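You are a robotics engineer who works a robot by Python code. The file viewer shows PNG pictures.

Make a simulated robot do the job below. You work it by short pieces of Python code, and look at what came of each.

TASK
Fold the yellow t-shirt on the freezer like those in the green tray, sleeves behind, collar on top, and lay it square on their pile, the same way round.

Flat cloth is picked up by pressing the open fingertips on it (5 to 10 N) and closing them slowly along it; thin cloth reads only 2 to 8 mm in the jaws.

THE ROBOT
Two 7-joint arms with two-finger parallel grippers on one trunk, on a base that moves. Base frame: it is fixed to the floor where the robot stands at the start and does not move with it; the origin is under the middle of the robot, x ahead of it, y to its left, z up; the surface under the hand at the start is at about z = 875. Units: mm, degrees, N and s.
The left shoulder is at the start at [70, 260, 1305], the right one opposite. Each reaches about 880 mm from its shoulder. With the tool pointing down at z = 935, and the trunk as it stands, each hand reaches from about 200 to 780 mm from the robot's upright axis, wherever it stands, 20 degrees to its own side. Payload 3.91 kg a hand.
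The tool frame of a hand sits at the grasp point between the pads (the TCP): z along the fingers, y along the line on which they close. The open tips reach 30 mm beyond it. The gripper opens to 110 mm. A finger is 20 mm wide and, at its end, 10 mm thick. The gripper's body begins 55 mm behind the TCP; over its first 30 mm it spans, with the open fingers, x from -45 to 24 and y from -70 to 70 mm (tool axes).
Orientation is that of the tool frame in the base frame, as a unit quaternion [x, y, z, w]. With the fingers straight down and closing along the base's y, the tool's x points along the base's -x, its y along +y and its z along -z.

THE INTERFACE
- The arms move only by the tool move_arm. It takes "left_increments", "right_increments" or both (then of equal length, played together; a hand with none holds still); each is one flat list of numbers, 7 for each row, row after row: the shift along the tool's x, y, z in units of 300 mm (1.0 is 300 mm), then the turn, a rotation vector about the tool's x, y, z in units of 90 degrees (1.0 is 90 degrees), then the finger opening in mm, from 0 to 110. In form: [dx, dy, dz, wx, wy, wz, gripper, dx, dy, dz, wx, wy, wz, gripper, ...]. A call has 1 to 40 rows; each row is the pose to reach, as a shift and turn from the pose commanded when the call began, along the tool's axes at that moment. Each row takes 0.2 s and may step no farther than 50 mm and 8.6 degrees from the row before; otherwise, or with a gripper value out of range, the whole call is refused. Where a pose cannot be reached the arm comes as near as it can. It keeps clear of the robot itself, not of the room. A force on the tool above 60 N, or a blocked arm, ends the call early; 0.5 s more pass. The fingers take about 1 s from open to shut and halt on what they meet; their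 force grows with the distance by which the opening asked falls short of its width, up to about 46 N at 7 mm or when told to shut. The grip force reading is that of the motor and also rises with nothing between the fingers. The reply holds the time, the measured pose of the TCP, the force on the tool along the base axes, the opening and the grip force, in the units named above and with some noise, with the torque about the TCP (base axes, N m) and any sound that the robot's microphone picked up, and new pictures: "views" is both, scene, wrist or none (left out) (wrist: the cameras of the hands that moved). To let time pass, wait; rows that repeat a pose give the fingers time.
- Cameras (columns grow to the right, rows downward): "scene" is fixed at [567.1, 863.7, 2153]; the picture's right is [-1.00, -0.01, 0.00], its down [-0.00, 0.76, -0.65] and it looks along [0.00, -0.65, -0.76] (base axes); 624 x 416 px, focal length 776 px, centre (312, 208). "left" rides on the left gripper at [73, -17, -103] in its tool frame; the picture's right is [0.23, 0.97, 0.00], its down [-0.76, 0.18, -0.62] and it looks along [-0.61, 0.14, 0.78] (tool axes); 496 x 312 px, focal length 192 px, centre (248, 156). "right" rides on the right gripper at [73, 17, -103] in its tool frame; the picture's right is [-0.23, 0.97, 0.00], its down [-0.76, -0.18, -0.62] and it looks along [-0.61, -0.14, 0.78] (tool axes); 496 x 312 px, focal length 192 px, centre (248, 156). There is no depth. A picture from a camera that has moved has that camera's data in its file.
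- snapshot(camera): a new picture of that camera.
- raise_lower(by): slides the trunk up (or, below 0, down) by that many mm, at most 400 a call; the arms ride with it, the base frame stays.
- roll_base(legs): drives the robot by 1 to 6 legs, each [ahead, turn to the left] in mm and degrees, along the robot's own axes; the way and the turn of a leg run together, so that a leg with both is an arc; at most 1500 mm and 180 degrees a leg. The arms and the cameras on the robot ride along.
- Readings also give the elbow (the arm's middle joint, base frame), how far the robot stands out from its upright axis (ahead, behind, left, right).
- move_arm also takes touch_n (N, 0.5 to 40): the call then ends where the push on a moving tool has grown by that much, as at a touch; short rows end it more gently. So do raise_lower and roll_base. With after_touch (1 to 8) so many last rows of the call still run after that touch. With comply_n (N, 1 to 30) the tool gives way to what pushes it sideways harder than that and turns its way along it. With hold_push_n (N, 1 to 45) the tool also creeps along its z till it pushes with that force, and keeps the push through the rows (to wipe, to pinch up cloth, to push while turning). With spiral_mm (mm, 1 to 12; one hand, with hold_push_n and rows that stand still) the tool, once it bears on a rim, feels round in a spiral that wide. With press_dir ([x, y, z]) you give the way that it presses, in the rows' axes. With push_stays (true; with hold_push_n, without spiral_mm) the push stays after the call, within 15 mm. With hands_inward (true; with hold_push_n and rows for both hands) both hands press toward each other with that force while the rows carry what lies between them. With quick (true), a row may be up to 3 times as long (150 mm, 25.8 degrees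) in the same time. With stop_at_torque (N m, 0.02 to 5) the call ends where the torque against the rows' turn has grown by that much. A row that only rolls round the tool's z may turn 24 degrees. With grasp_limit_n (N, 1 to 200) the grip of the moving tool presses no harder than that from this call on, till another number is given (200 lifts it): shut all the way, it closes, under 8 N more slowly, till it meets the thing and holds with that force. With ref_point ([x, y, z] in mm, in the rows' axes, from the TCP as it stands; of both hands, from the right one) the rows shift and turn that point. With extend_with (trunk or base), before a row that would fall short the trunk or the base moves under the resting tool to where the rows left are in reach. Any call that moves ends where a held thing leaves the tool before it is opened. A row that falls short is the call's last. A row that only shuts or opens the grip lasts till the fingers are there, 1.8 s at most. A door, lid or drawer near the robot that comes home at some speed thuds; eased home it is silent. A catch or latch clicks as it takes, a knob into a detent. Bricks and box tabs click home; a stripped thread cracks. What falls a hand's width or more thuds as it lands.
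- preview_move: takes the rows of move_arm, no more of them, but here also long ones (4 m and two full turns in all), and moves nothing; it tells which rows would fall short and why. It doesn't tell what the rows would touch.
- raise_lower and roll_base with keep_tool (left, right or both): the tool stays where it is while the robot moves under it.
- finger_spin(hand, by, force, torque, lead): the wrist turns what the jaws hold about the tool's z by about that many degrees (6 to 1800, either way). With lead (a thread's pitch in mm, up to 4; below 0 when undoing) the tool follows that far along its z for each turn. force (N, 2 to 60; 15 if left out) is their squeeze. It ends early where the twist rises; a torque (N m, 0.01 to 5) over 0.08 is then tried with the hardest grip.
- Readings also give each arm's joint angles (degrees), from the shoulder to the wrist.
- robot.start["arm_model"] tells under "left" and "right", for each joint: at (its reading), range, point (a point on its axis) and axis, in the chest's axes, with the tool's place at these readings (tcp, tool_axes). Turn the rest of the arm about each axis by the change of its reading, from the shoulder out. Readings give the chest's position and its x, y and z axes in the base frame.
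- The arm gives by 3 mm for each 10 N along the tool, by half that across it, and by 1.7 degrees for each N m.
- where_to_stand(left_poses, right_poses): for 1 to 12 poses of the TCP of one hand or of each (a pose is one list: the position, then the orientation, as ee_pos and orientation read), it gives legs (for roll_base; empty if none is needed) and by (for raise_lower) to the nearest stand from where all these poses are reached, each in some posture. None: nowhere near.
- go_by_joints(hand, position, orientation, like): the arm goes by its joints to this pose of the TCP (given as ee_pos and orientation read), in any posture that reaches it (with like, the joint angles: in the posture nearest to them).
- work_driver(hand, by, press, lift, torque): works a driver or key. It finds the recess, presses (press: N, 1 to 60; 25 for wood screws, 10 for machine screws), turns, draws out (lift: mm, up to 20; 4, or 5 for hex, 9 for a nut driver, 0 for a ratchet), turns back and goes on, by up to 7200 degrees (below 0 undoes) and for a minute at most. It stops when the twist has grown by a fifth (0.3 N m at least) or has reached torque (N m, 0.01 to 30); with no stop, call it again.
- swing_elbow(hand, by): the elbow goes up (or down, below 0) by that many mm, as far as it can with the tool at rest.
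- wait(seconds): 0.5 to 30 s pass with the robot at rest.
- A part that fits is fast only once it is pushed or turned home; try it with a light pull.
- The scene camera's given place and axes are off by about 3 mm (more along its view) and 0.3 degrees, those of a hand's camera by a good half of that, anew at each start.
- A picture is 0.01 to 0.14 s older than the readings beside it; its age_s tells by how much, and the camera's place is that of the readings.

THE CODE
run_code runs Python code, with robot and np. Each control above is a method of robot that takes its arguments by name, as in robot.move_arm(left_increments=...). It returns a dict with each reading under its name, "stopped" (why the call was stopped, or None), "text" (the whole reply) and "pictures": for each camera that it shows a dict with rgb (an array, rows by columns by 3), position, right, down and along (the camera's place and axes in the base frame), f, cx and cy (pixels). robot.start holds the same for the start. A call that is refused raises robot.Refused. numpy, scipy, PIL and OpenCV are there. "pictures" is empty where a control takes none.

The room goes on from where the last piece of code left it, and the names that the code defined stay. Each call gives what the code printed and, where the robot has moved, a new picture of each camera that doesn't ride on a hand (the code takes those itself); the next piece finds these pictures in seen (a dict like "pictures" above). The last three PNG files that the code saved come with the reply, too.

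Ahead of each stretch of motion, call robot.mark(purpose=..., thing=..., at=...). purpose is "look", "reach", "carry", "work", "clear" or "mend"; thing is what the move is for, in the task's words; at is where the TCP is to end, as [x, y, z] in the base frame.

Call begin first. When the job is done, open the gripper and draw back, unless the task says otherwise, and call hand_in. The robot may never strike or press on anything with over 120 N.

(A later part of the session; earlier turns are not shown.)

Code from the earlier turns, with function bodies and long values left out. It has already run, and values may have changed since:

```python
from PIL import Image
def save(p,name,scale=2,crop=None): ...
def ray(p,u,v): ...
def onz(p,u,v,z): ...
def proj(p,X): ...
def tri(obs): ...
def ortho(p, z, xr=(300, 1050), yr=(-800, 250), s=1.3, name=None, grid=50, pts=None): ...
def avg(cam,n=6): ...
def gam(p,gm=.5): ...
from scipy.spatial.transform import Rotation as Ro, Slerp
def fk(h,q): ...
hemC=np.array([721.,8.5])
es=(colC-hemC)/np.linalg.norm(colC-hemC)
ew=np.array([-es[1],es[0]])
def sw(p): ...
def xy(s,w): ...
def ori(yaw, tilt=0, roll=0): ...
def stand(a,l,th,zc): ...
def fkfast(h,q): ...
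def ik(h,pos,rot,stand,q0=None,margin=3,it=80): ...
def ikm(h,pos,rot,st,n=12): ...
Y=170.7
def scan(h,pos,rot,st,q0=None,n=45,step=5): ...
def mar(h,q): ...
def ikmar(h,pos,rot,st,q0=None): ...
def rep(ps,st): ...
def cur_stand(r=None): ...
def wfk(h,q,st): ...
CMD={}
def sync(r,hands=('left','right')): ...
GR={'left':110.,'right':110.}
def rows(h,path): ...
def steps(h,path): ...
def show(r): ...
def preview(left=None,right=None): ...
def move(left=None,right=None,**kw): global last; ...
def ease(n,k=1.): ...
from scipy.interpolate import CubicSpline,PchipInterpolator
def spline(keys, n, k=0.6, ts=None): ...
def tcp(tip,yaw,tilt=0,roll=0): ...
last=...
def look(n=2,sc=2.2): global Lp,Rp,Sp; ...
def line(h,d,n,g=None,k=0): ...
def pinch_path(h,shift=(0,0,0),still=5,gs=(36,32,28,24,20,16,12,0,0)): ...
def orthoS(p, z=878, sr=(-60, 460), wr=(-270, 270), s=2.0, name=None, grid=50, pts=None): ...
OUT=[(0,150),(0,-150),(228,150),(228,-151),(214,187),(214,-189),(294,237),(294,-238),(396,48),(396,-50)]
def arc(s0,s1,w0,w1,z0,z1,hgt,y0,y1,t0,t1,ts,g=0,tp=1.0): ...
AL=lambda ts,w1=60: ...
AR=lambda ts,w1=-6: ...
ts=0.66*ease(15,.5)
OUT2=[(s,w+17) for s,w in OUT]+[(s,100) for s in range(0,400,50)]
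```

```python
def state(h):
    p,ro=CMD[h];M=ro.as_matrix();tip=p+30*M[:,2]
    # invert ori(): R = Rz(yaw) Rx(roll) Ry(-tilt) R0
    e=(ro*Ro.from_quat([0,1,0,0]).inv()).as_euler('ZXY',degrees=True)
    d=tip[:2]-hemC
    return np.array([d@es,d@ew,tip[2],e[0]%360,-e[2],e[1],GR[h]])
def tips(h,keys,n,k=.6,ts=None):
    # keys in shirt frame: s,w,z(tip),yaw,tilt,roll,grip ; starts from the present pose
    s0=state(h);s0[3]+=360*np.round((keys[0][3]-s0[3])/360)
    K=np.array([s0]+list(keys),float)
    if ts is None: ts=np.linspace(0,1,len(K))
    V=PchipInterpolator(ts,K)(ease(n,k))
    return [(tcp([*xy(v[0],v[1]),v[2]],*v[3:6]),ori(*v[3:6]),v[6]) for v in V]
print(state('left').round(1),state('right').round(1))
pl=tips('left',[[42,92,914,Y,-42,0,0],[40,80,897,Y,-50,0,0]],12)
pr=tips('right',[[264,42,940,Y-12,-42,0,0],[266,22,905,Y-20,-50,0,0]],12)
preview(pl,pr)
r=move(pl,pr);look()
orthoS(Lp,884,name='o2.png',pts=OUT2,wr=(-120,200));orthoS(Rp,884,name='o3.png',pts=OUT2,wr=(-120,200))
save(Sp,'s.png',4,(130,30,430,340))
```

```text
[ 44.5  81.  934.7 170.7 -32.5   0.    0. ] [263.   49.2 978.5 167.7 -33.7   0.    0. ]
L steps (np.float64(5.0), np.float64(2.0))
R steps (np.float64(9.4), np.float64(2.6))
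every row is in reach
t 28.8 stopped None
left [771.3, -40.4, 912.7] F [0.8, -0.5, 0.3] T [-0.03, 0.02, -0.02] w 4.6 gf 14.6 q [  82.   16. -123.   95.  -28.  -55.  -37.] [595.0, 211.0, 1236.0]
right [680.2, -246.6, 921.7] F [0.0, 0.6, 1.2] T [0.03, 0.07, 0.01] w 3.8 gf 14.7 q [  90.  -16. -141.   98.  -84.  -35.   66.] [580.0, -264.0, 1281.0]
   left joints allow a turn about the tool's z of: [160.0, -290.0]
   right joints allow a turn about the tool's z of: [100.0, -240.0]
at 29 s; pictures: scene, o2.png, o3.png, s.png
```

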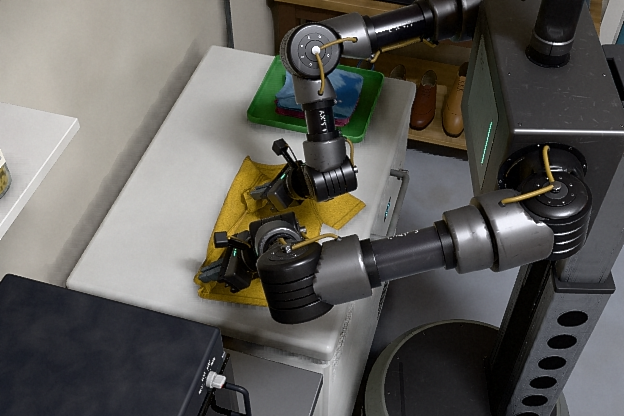

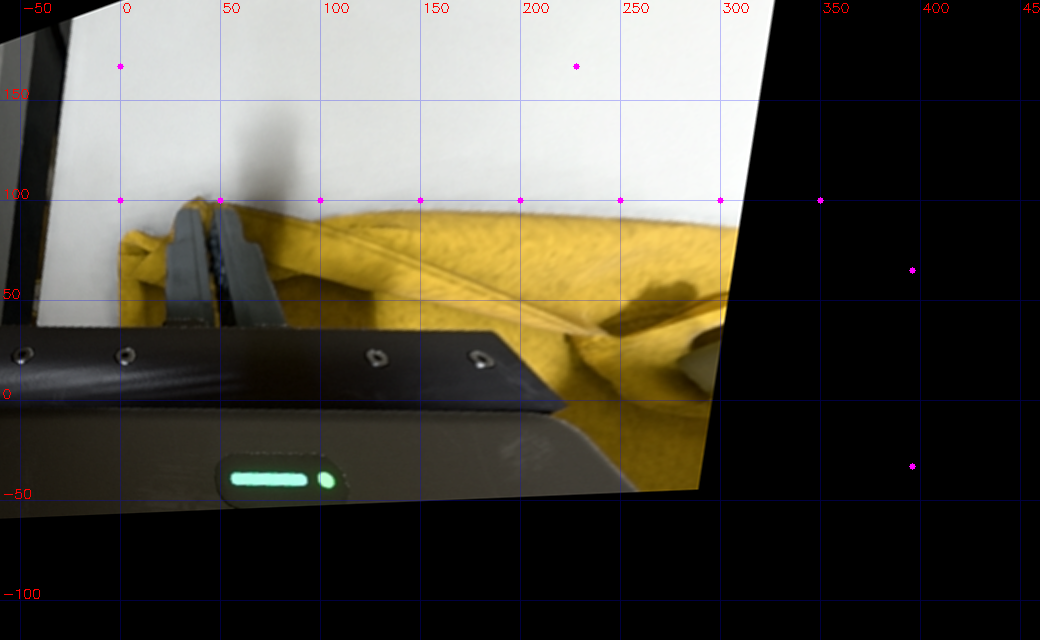

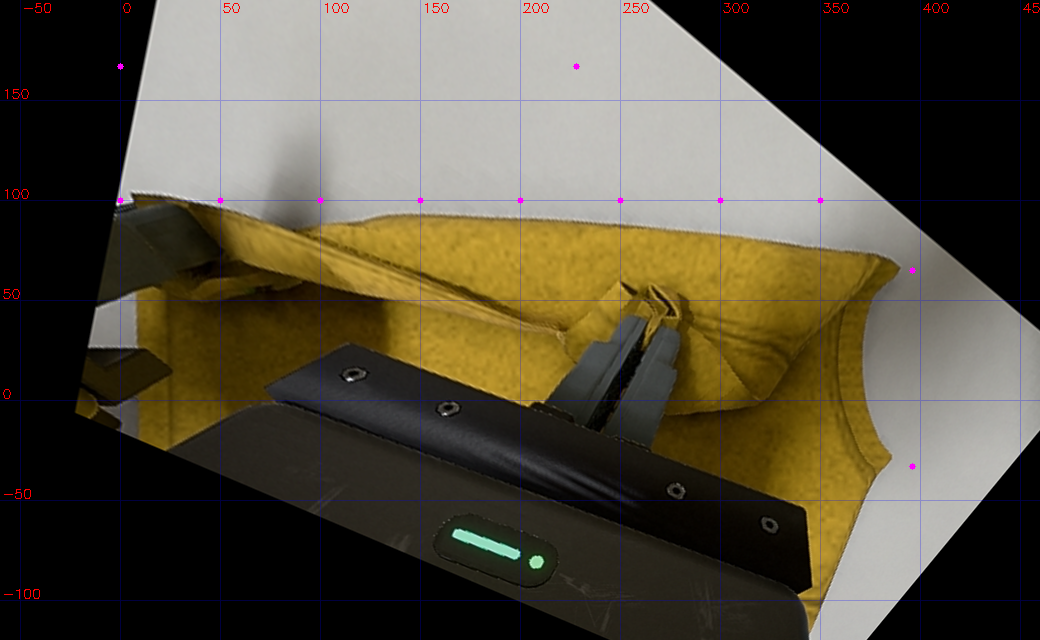

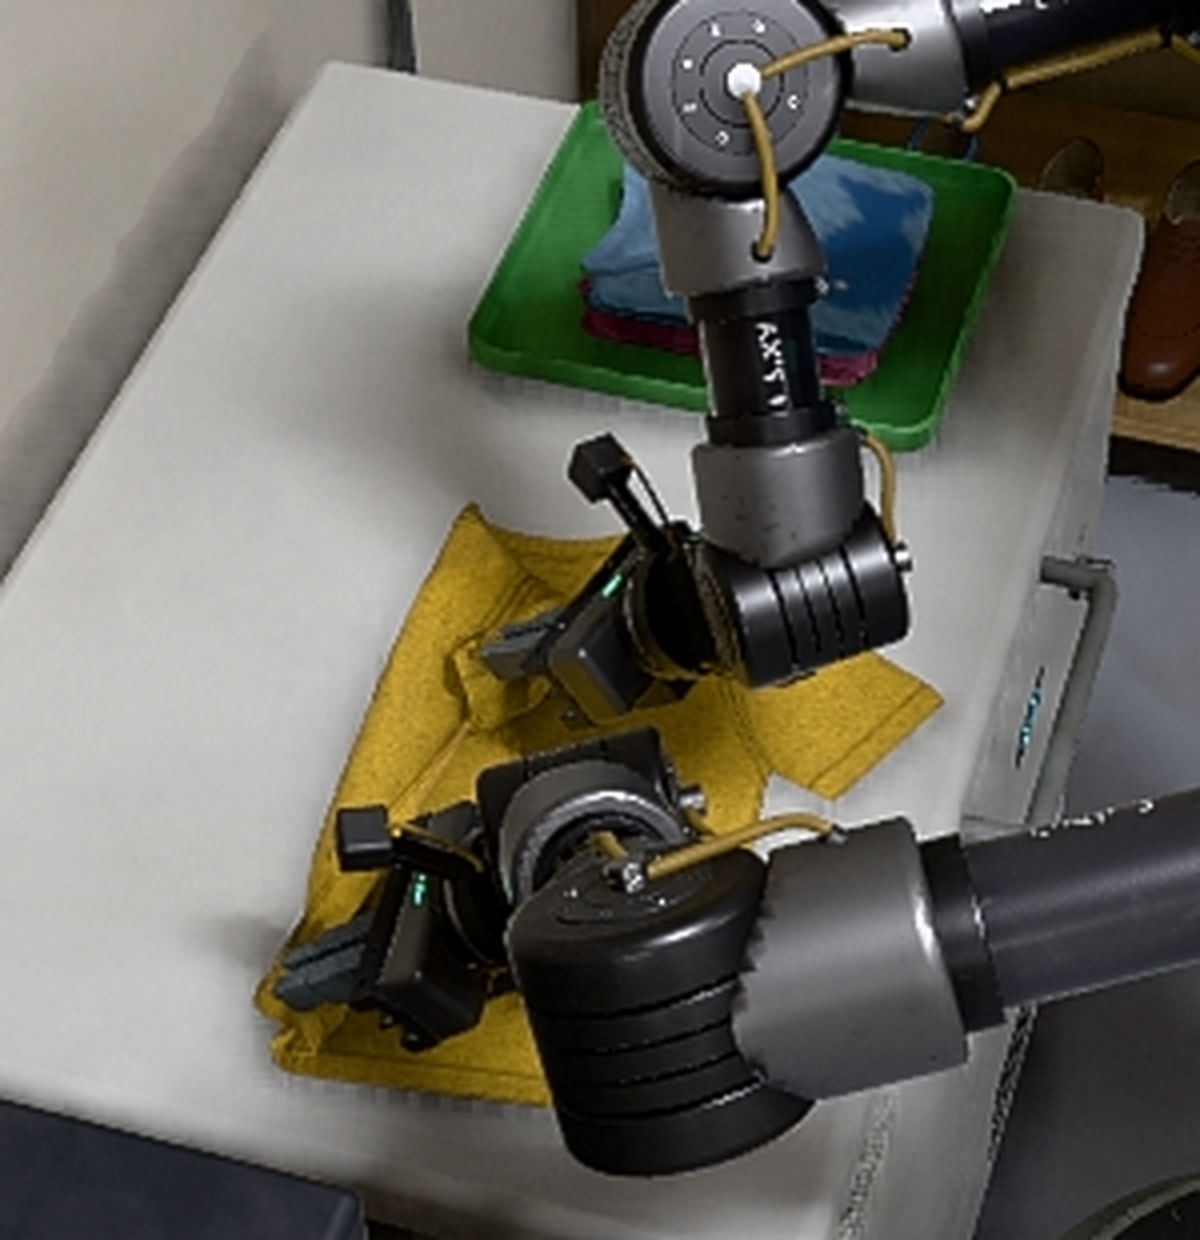

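```python
pl=tips('left',[[43,100,915,Y,-35,0,0],[45,128,903,Y,-18,0,0],[46,141,880.5,Y,-9,0,0]],18)
pr=tips('right',[[264,85,950,Y-3,-35,0,0],[263,172,925,Y+20,-19,0,0],[263,207,880.5,Y+30,-12,0,0]],18)
preview(pl,pr)
robot.mark(purpose='mend',thing='lay the far side of the yellow t-shirt back flat',at=[float(v) for v in pr[-1][0]])
r=move(pl,pr);look()
```

```text
L steps (np.float64(9.1), np.float64(4.2))
R steps (np.float64(24.7), np.float64(7.1))
every row is in reach
t 32.9 stopped None
left [848.1, -60.2, 909.2] F [0.2, 1.0, 5.4] T [0.05, 0.02, 0.0] w 4.6 gf 14.8 q [  80.  -15. -131.   17.  -58.   28.  -52.] [576.0, 15.0, 1223.0]
right [876.7, -287.0, 908.9] F [-1.3, 0.2, 4.9] T [-0.02, -0.03, -0.02] w 3.8 gf 13.6 q [  83.   -2. -133.   28.  -47.   28.  -63.] [591.0, -348.0, 1239.0]
   left joints allow a turn about the tool's z of: [140.0, -220.0]
   right joints allow a turn about the tool's z of: [240.0, -120.0]
at 33 s; pictures: scene, l.png, r.png, s.png
```

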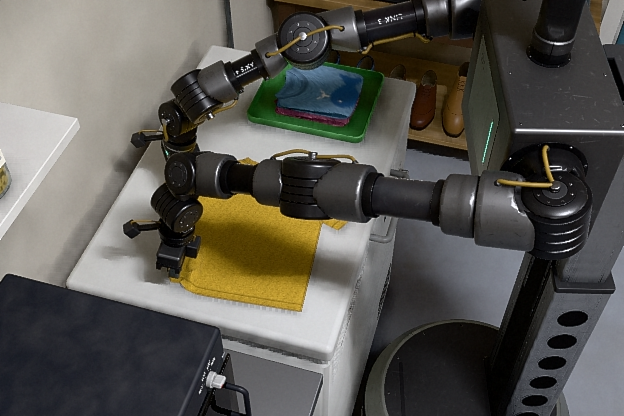

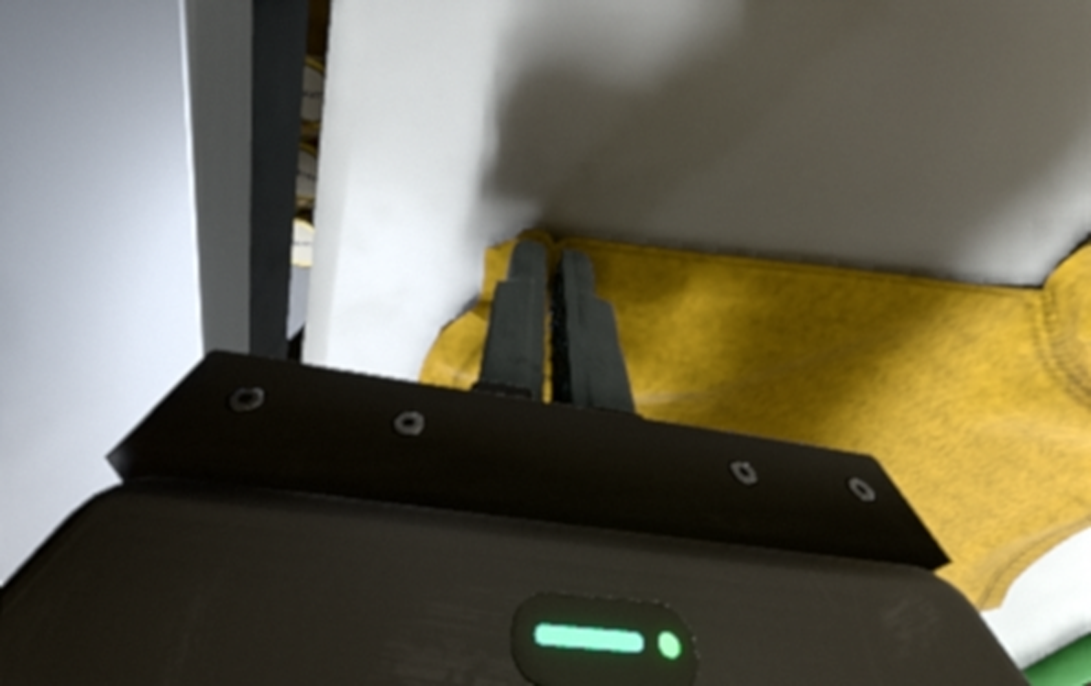

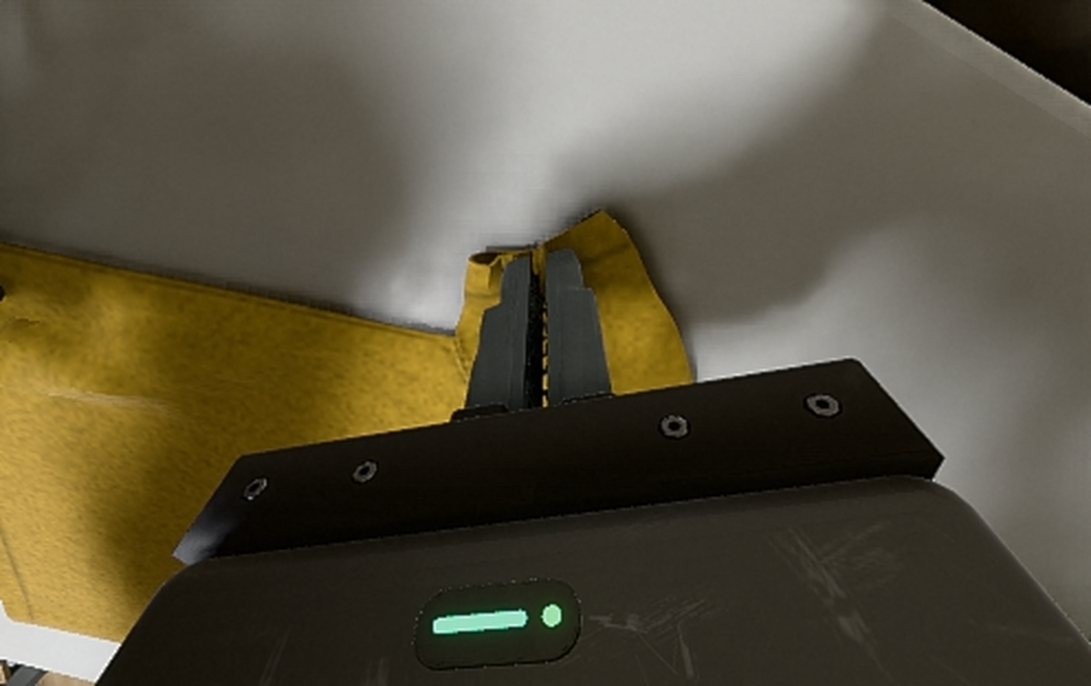

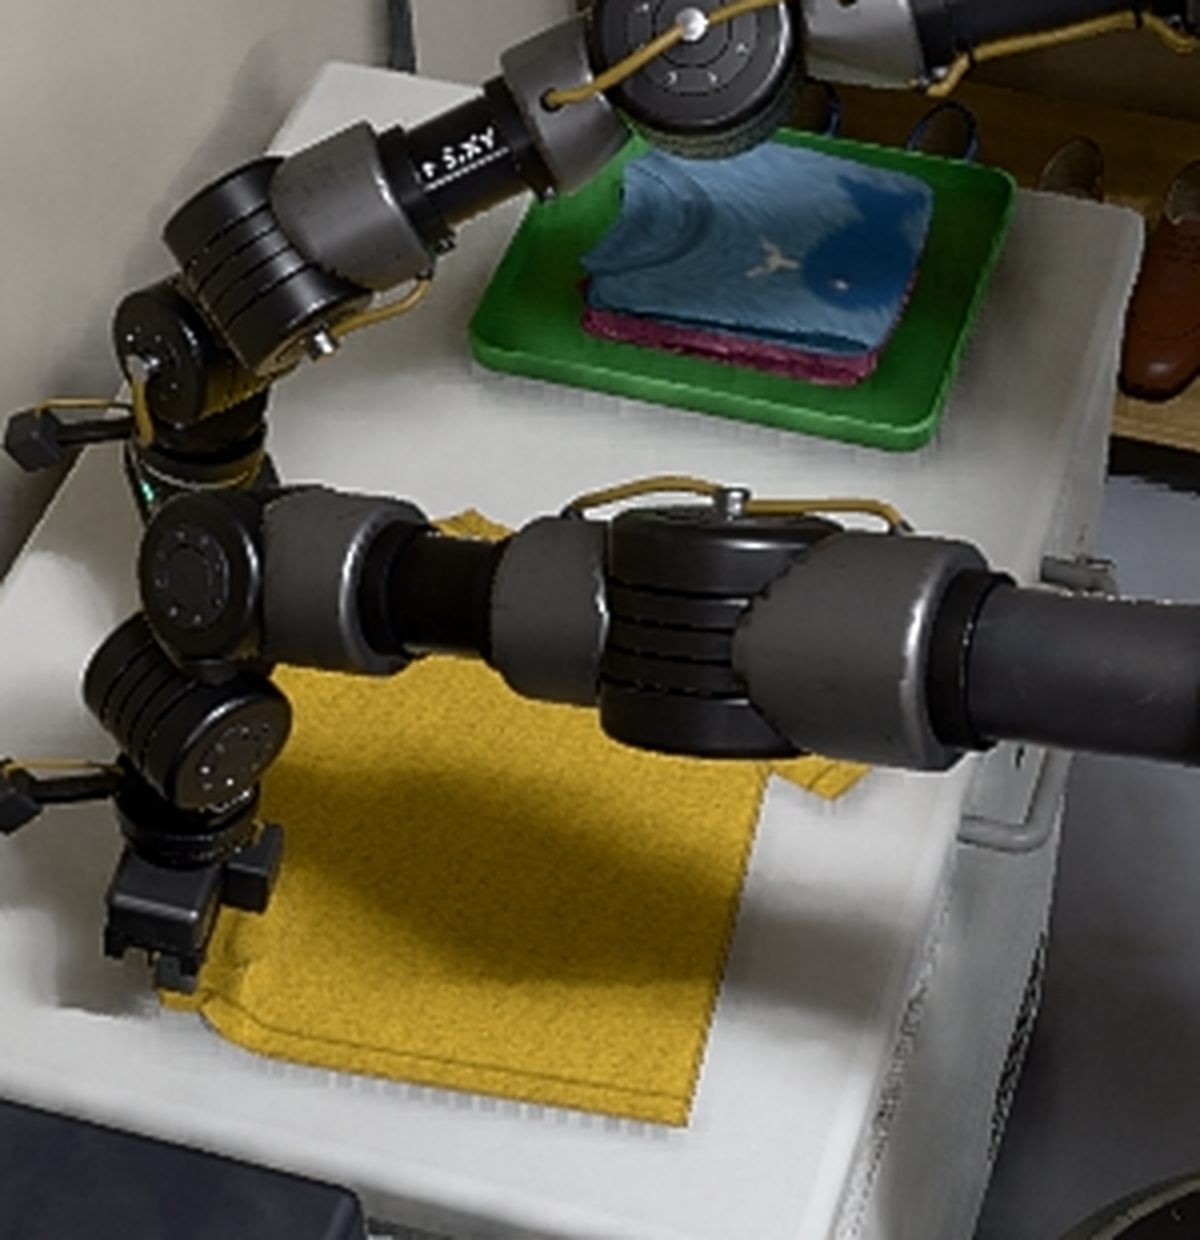

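```python
def spread(h,shift,gs=(14,20,26,32,38,44,44)):
    p,ro=CMD[h];return [(p+np.array(shift,float)*min(1,(g-4)/36)+[0,0,0.6],ro,g) for g in gs]
pl=spread('left',np.r_[-14*es,0]);pr=spread('right',[0,0,0])
def cont(h,path,keys,n,k=.6,ts=None):
    sv=CMD[h],GR[h];CMD[h]=(path[-1][0],path[-1][1]);GR[h]=path[-1][2]
    out=path+tips(h,keys,n,k,ts);CMD[h],GR[h]=sv;return out
pl=cont('left',pl,[[32,138,910,Y,-9,0,44],[22,0,985,Y-45,-3,0,34]],14,ts=[0,.3,1])
pr=cont('right',pr,[[263,203,910,Y+30,-12,0,44],[275,0,1000,Y+45,-3,0,34]],14,ts=[0,.3,1])
preview(pl,pr)
robot.mark(purpose='clear',thing='far side of the yellow t-shirt',at=[float(v) for v in pl[-1][0]])
r=move(pl,pr);look()
orthoS(Lp,878,name='o2.png',pts=OUT2);orthoS(Rp,878,name='o3.png',pts=OUT2);orthoS(Sp,878,name='o1.png',pts=OUT2)
```

```text
L steps (np.float64(22.3), np.float64(7.0))
R steps (np.float64(32.1), np.float64(2.7))
every row is in reach
t 38.8 stopped None
left [717.4, -11.0, 1011.0] F [0.3, -0.4, 0.0] T [0.05, 0.04, 0.01] w 33.3 gf 0.0 q [  98.   14. -111.   88.  -68.    8.  -70.] [601.0, 200.0, 1346.0]
right [676.1, -264.3, 1026.2] F [-0.4, -0.2, 0.0] T [0.04, -0.05, 0.0] w 34.2 gf 0.0 q [ 104.   18. -116.  101.  -64.    7.  -44.] [578.0, -475.0, 1380.0]
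   left joints allow a turn about the tool's z of: [120.0, -240.0]
   right joints allow a turn about the tool's z of: [220.0, -130.0]
at 39 s; pictures: scene, o2.png, o3.png, o1.png
```

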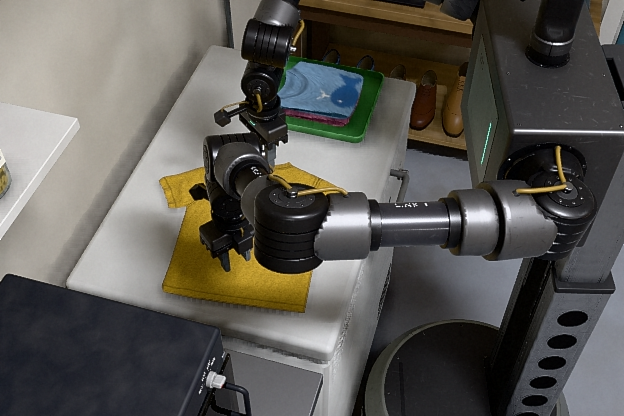

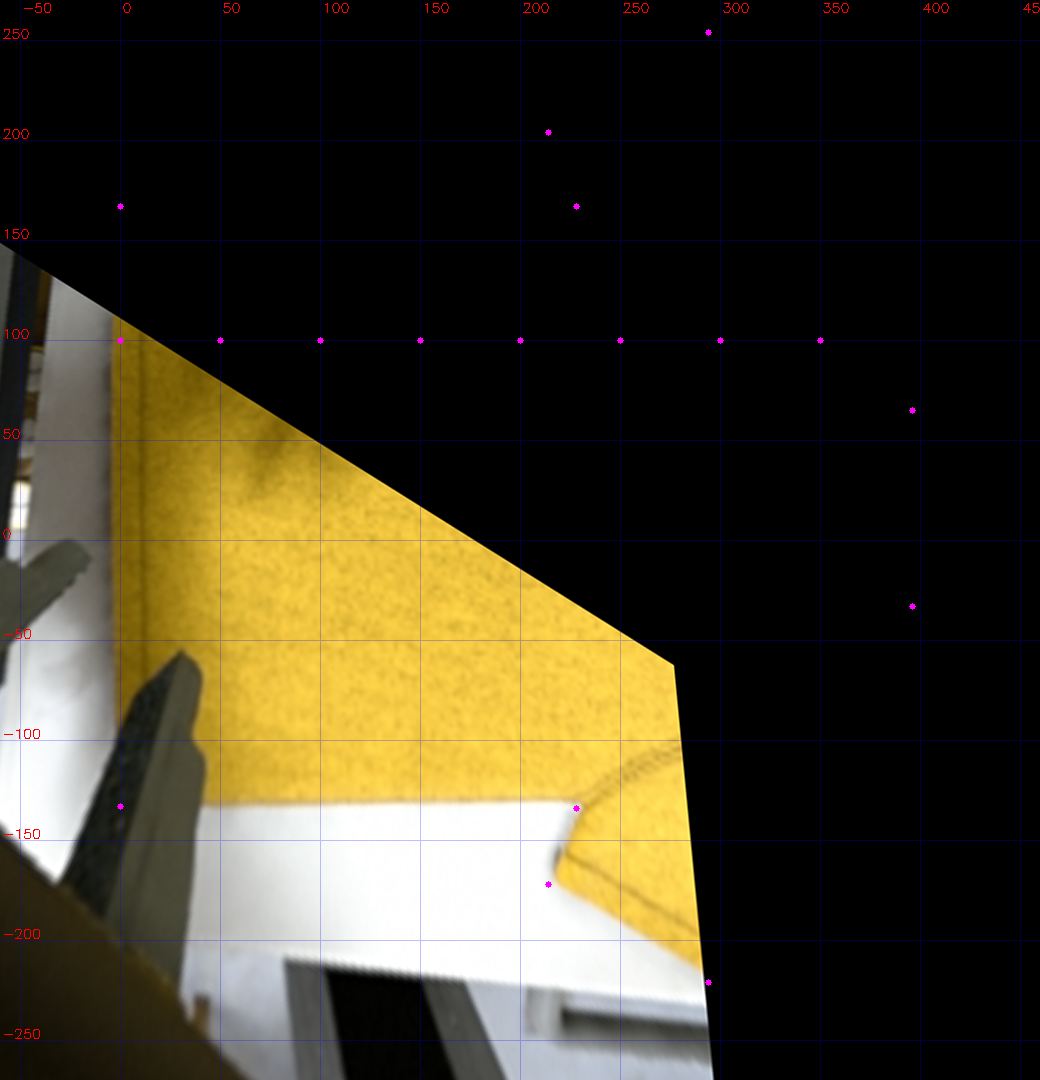

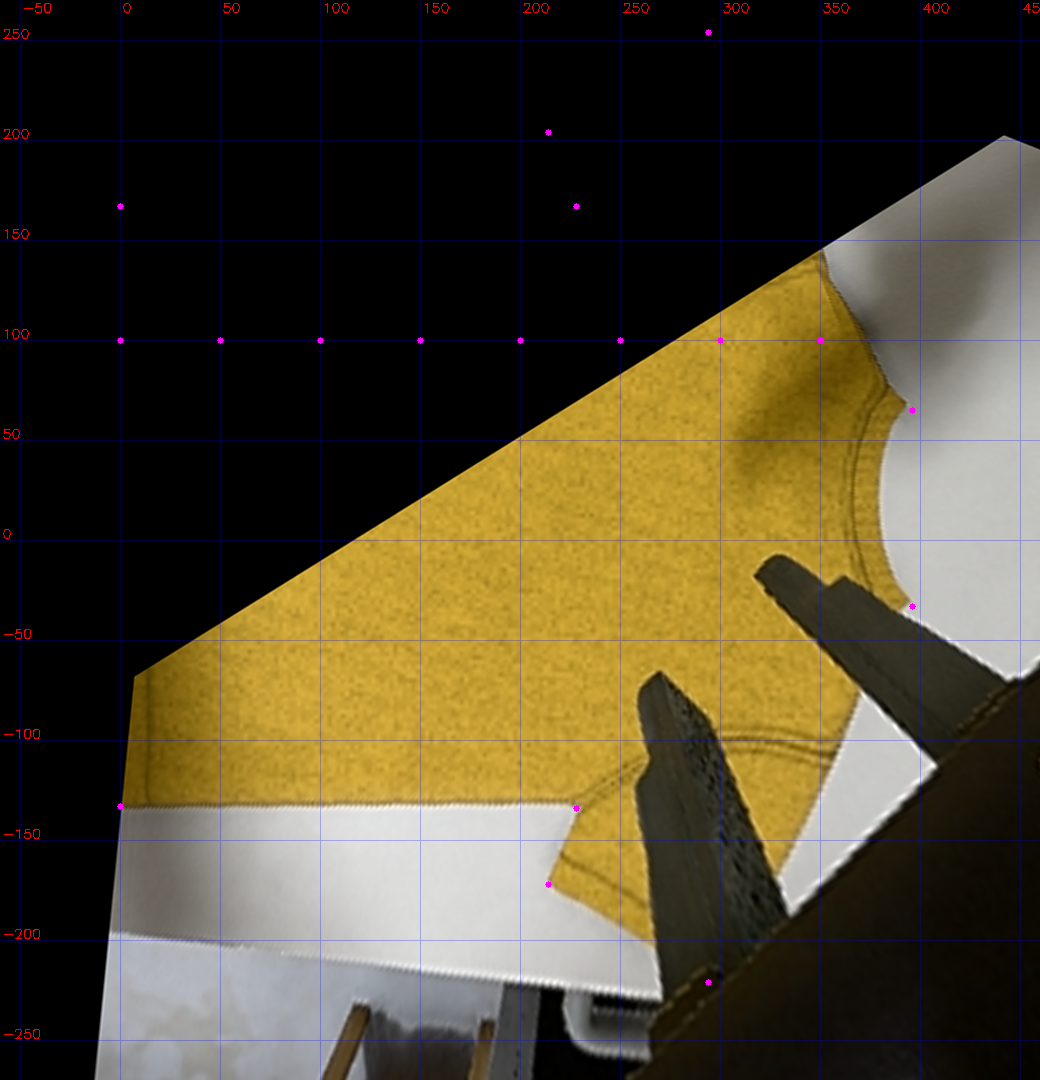

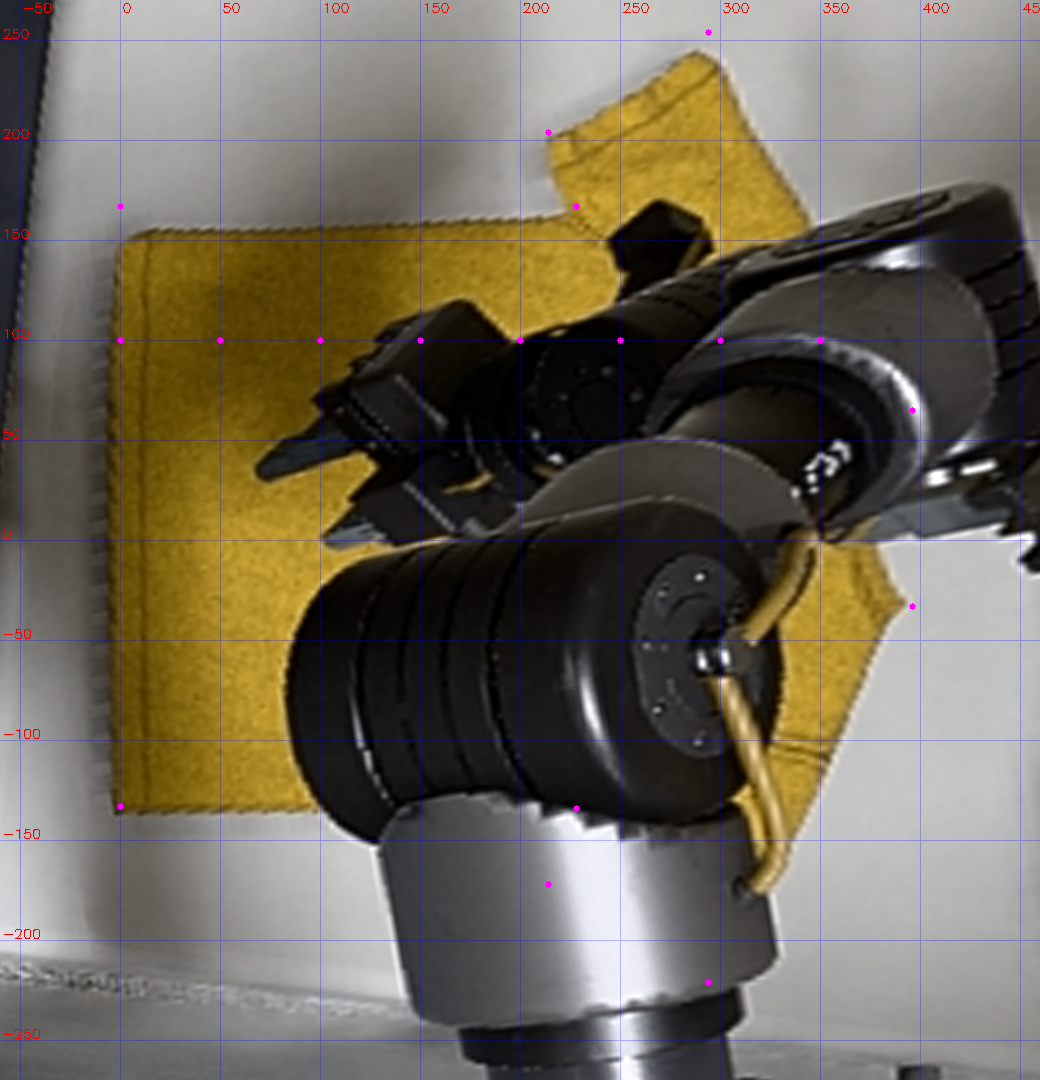

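```python
pl=tips('left',[[15,-85,945,92,0,0,26],[12,-113,888,80.7,0,0,26]],12)
pr=tips('right',[[281,-150,955,226,0,0,26],[283,-191,888,229.2,0,0,26]],12)
preview(pl,pr)
robot.mark(purpose='reach',thing='near hem corner and near sleeve of the yellow t-shirt',at=[float(v) for v in pl[-1][0]])
r=move(pl,pr);look()
def fingers_sw(h,g=None):
    p,ro=CMD[h];M=ro.as_matrix();g=GR[h] if g is None else g;o=[]
    for sy in (-1,1):
        for yy in (g/2,g/2+10):
            for xx in (-10,10): o.append(sw(p+30*M[:,2]+sy*yy*M[:,1]+xx*M[:,0]))
    return o
a=orthoS(Lp,878,(-50,110),(-190,-30),4.5,pts=fingers_sw('left'),grid=20);b=orthoS(Rp,878,(190,350),(-260,-100),4.5,pts=fingers_sw('right'),grid=20)
Image.fromarray(np.hstack([a,b])).save('s.png')
```

```text
L steps (np.float64(18.7), np.float64(6.9))
R steps (np.float64(31.8), np.float64(2.2))
every row is in reach
t 41.6 stopped None
left [608.1, 15.1, 914.7] F [0.3, -0.2, -0.3] T [0.03, 0.05, 0.0] w 26.4 gf 0.1 q [  92.   17. -120.  108.  -60.   -7. -100.] [599.0, 219.0, 1298.0]
right [487.0, -240.4, 915.1] F [-0.3, -0.3, 0.3] T [0.05, -0.05, 0.01] w 25.2 gf 0.0 q [  89.   10. -121.  128.  -65.  -19.  -27.] [595.0, -425.0, 1281.0]
   left joints allow a turn about the tool's z of: [80.0, -270.0]
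   right joints allow a turn about the tool's z of: [200.0, -140.0]
at 42 s; pictures: scene, l.png, r.png, s.png
```

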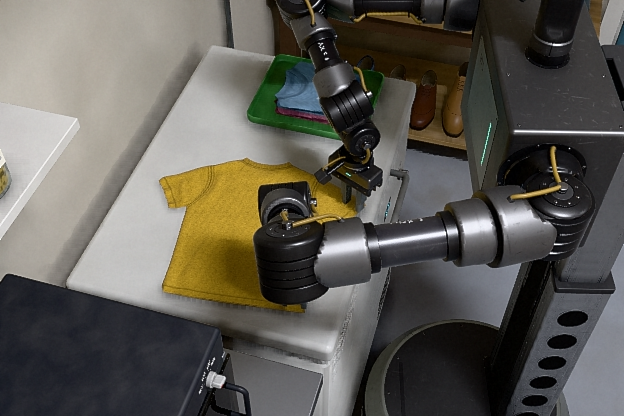

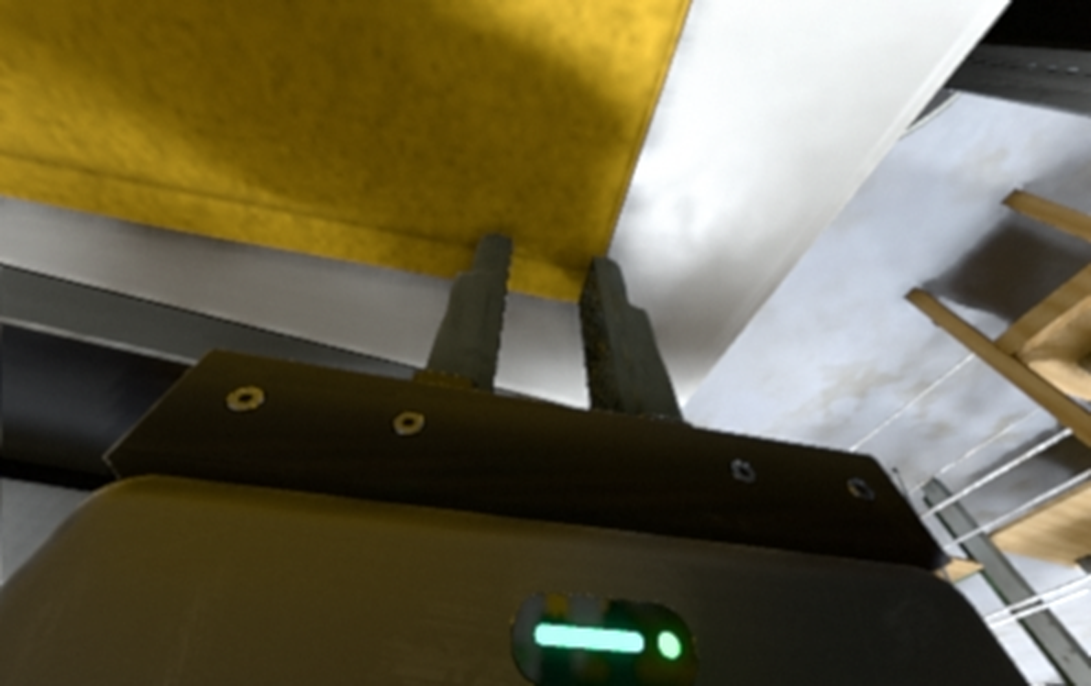

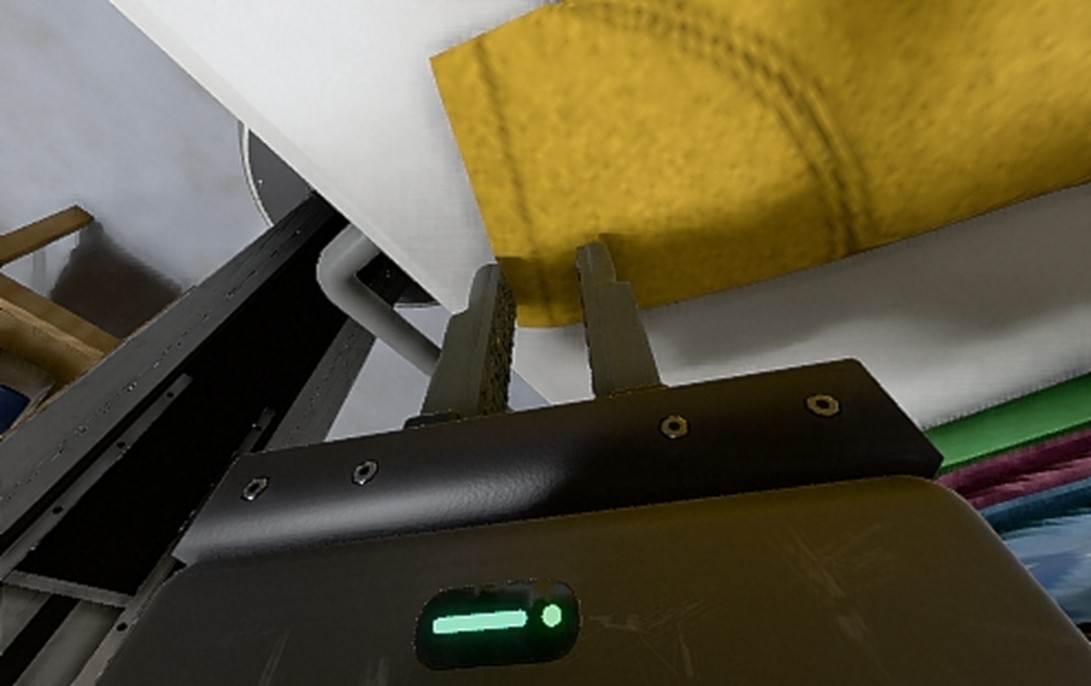

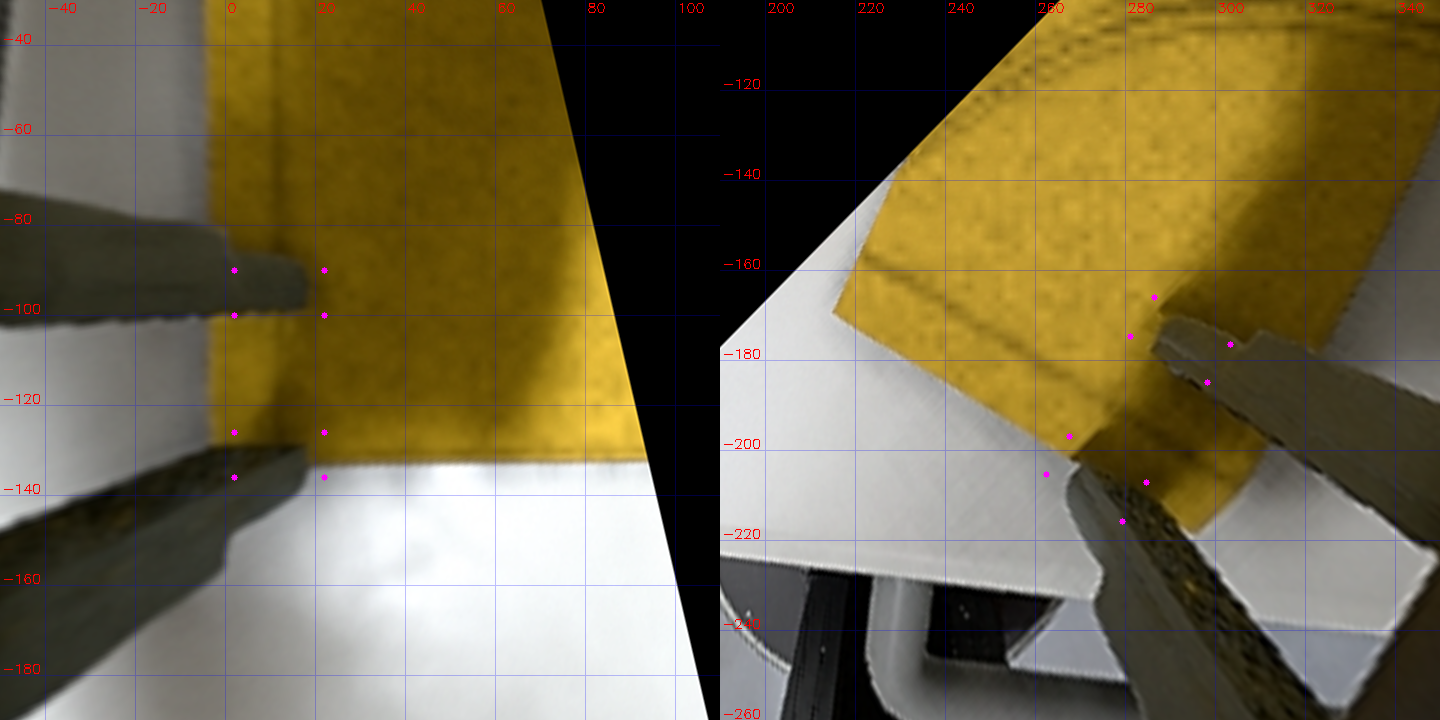

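```python
def sync(r,hands=('left','right')):
    for h in hands:
        ro=Ro.from_quat(r[h+'_orientation']);z=ro.as_matrix()[:,2];F=np.array(r[h+'_wrist_force'])
        fz=F@z;d=-(0.3*fz*z+0.15*(F-fz*z)) if np.linalg.norm(F)>2 else 0
        CMD[h]=(np.array(r[h+'_ee_pos'],float)+d,ro)
sync(last)
def pinch2(h,pre,still=5,gs=(22,18,14,0,0),shift=(0,0,0)):
    p,ro=CMD[h];g0=GR[h];p1=p+np.array(pre,float)
    out=[(p+np.array(pre)*.6,ro,g0)]+[(p1,ro,g0)]*still
    for g in gs: out.append((p1+np.array(shift,float)*min(1,(g0-g)/(g0-4)),ro,g))
    return out
nin=0.522*es+0.853*ew
robot.mark(purpose='work',thing='pinch the near side of the yellow t-shirt',at=[float(v) for v in CMD['left'][0]+[0,0,-7]])
r=move(pinch2('left',[0,0,-4]),pinch2('right',[*(2.5*nin),-4]),hold_push_n=7)
look()
a=orthoS(Lp,878,(-50,110),(-190,-30),4.5,grid=20);b=orthoS(Rp,878,(190,350),(-260,-100),4.5,grid=20)
Image.fromarray(np.hstack([a,b])).save('s.png')
```

```text
t 49.6 stopped None
left [608.6, 14.4, 907.6] F [-0.2, -0.9, 7.2] T [0.0, 0.0, 0.0] w 5.2 gf 8.8 q [  91.   17. -121.  107.  -60.   -8. -101.] [599.0, 219.0, 1292.0]
right [488.7, -241.6, 907.6] F [0.2, -0.6, 6.2] T [0.03, -0.04, 0.0] w 1.7 gf 46.3 q [  88.   10. -121.  126.  -65.  -20.  -28.] [594.0, -427.0, 1273.0]
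   left joints allow a turn about the tool's z of: [80.0, -280.0]
   right joints allow a turn about the tool's z of: [200.0, -140.0]
at 50 s; pictures: scene, l.png, r.png, s.png
```

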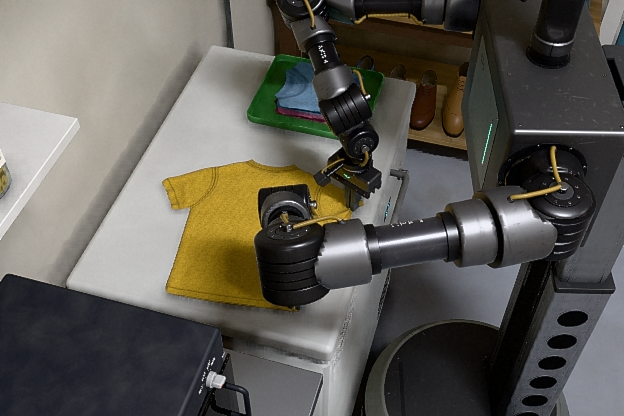

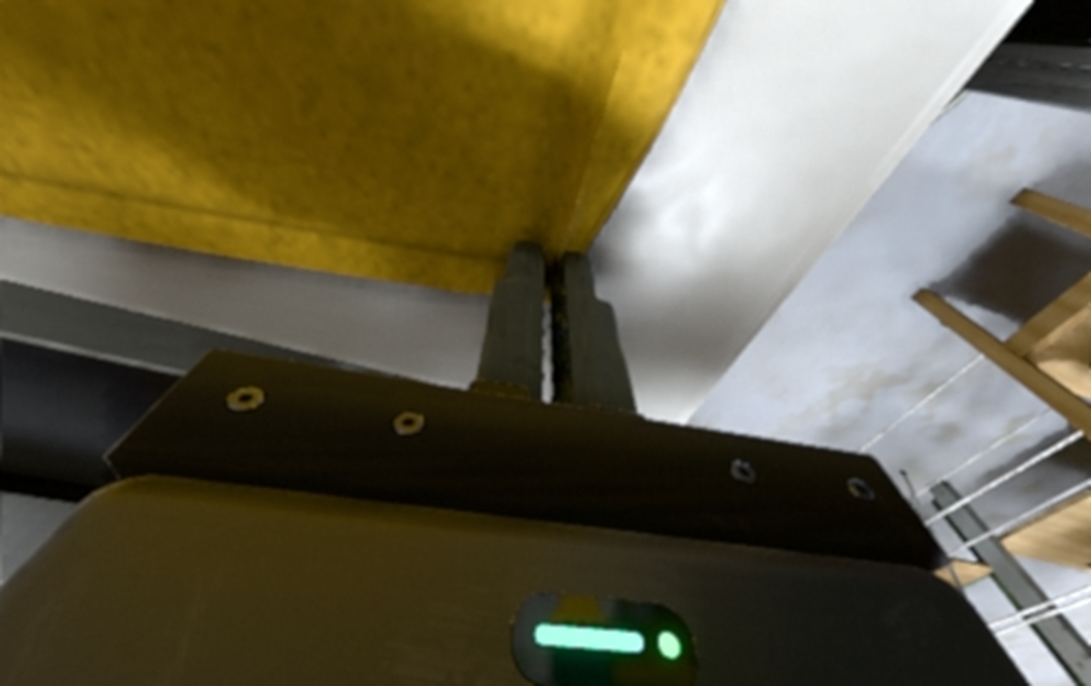

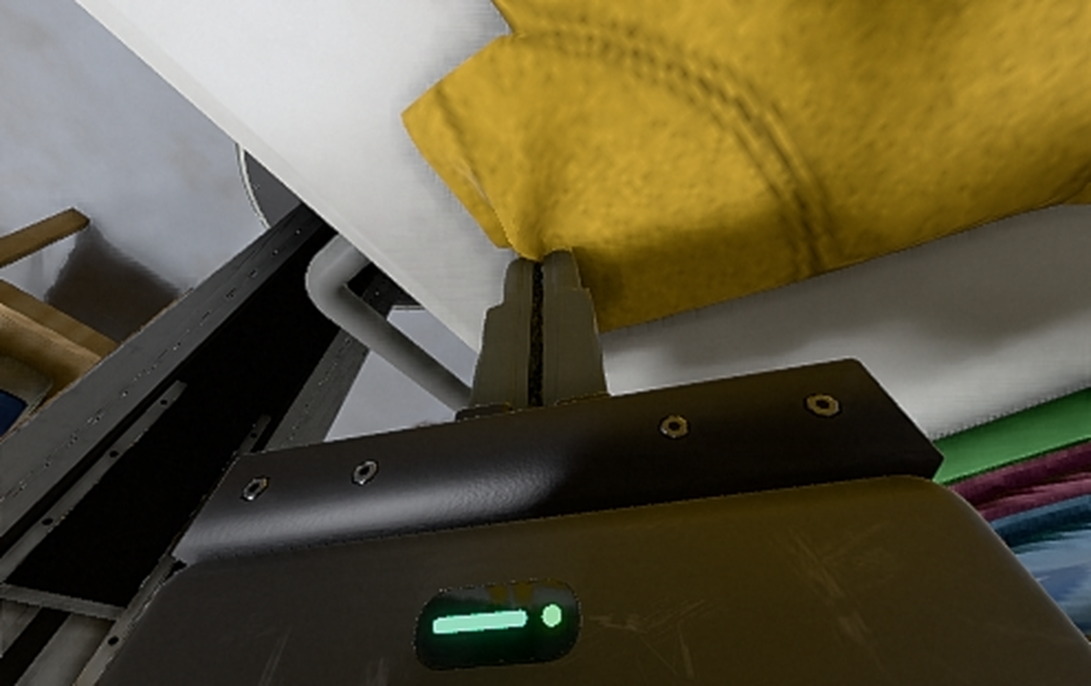

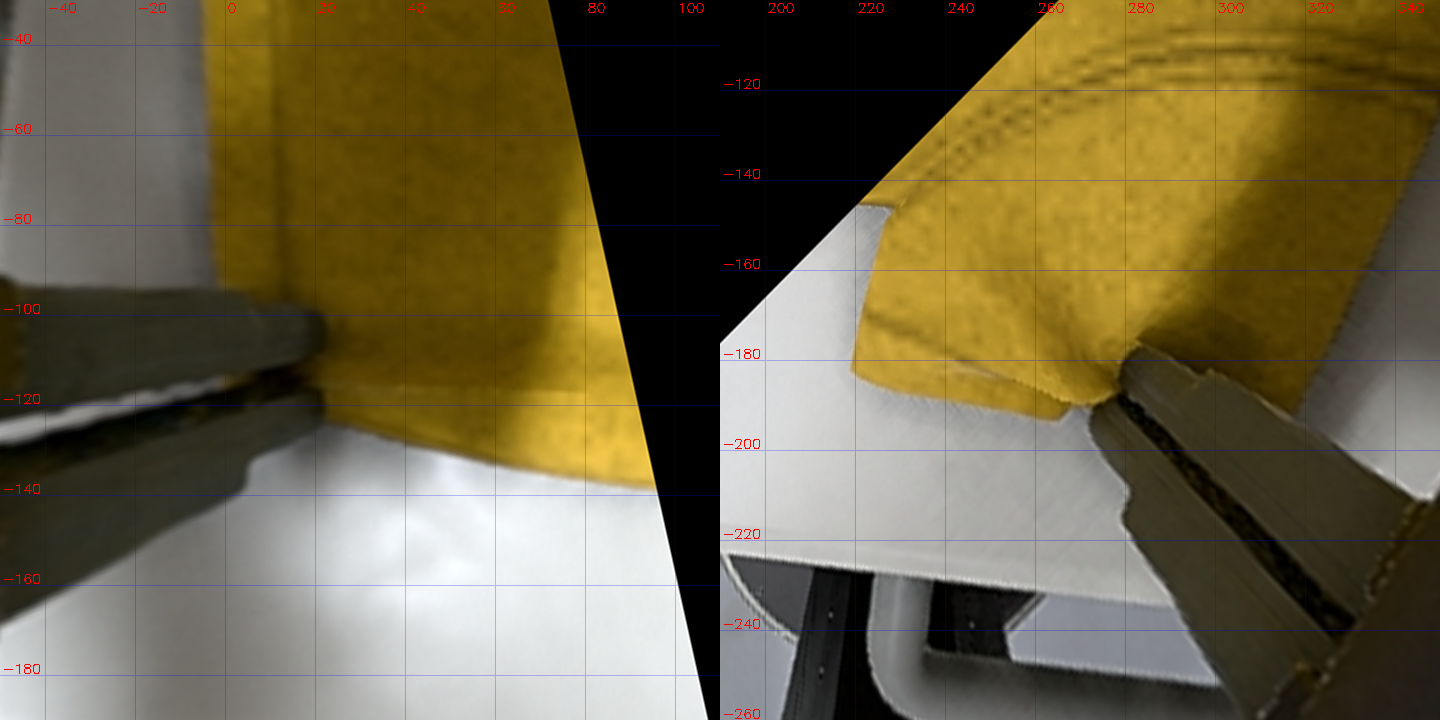

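```python
print(state('left').round(1),state('right').round(1))
pl=tips('left',[[12,-125,890,80,0,0,0],[12,-193,897,74.7,0,0,0]],12,ts=[0,.25,1])
pr=tips('right',[[282,-204,890,228,0,0,0],[274,-296,902,223.2,0,0,0]],12,ts=[0,.25,1])
preview(pl,pr)
robot.mark(purpose='work',thing='draw the yellow t-shirt nearer by its near side',at=[float(v) for v in pl[-1][0]])
r=move(pl,pr);look()
orthoS(Sp,878,name='s.png',wr=(-330,210))
```

```text
[ 1.240e+01 -1.118e+02  8.754e+02  8.010e+01 -5.000e-01 -2.000e-01
  0.000e+00] [ 2.842e+02 -1.890e+02  8.757e+02  2.292e+02 -0.000e+00 -1.000e-01
  0.000e+00]
L steps (np.float64(9.9), np.float64(0.9))
R steps (np.float64(13.6), np.float64(0.7))
every row is in reach
t 52.5 stopped None
left [527.7, 28.6, 927.1] F [0.3, -0.2, -0.4] T [0.02, 0.05, 0.01] w 5.2 gf 8.9 q [  92.   18. -120.  126.  -64.  -15.  -91.] [598.0, 226.0, 1298.0]
right [384.9, -214.6, 931.5] F [0.0, -0.1, -0.1] T [0.02, -0.02, 0.02] w 1.7 gf 46.4 q [  87.   -9. -122.  143.  -72.  -26.   13.] [589.0, -303.0, 1270.0]
   left joints allow a turn about the tool's z of: [80.0, -260.0]
   right joints allow a turn about the tool's z of: [160.0, -180.0]
at 53 s; pictures: scene, l.png, r.png, s.png
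```

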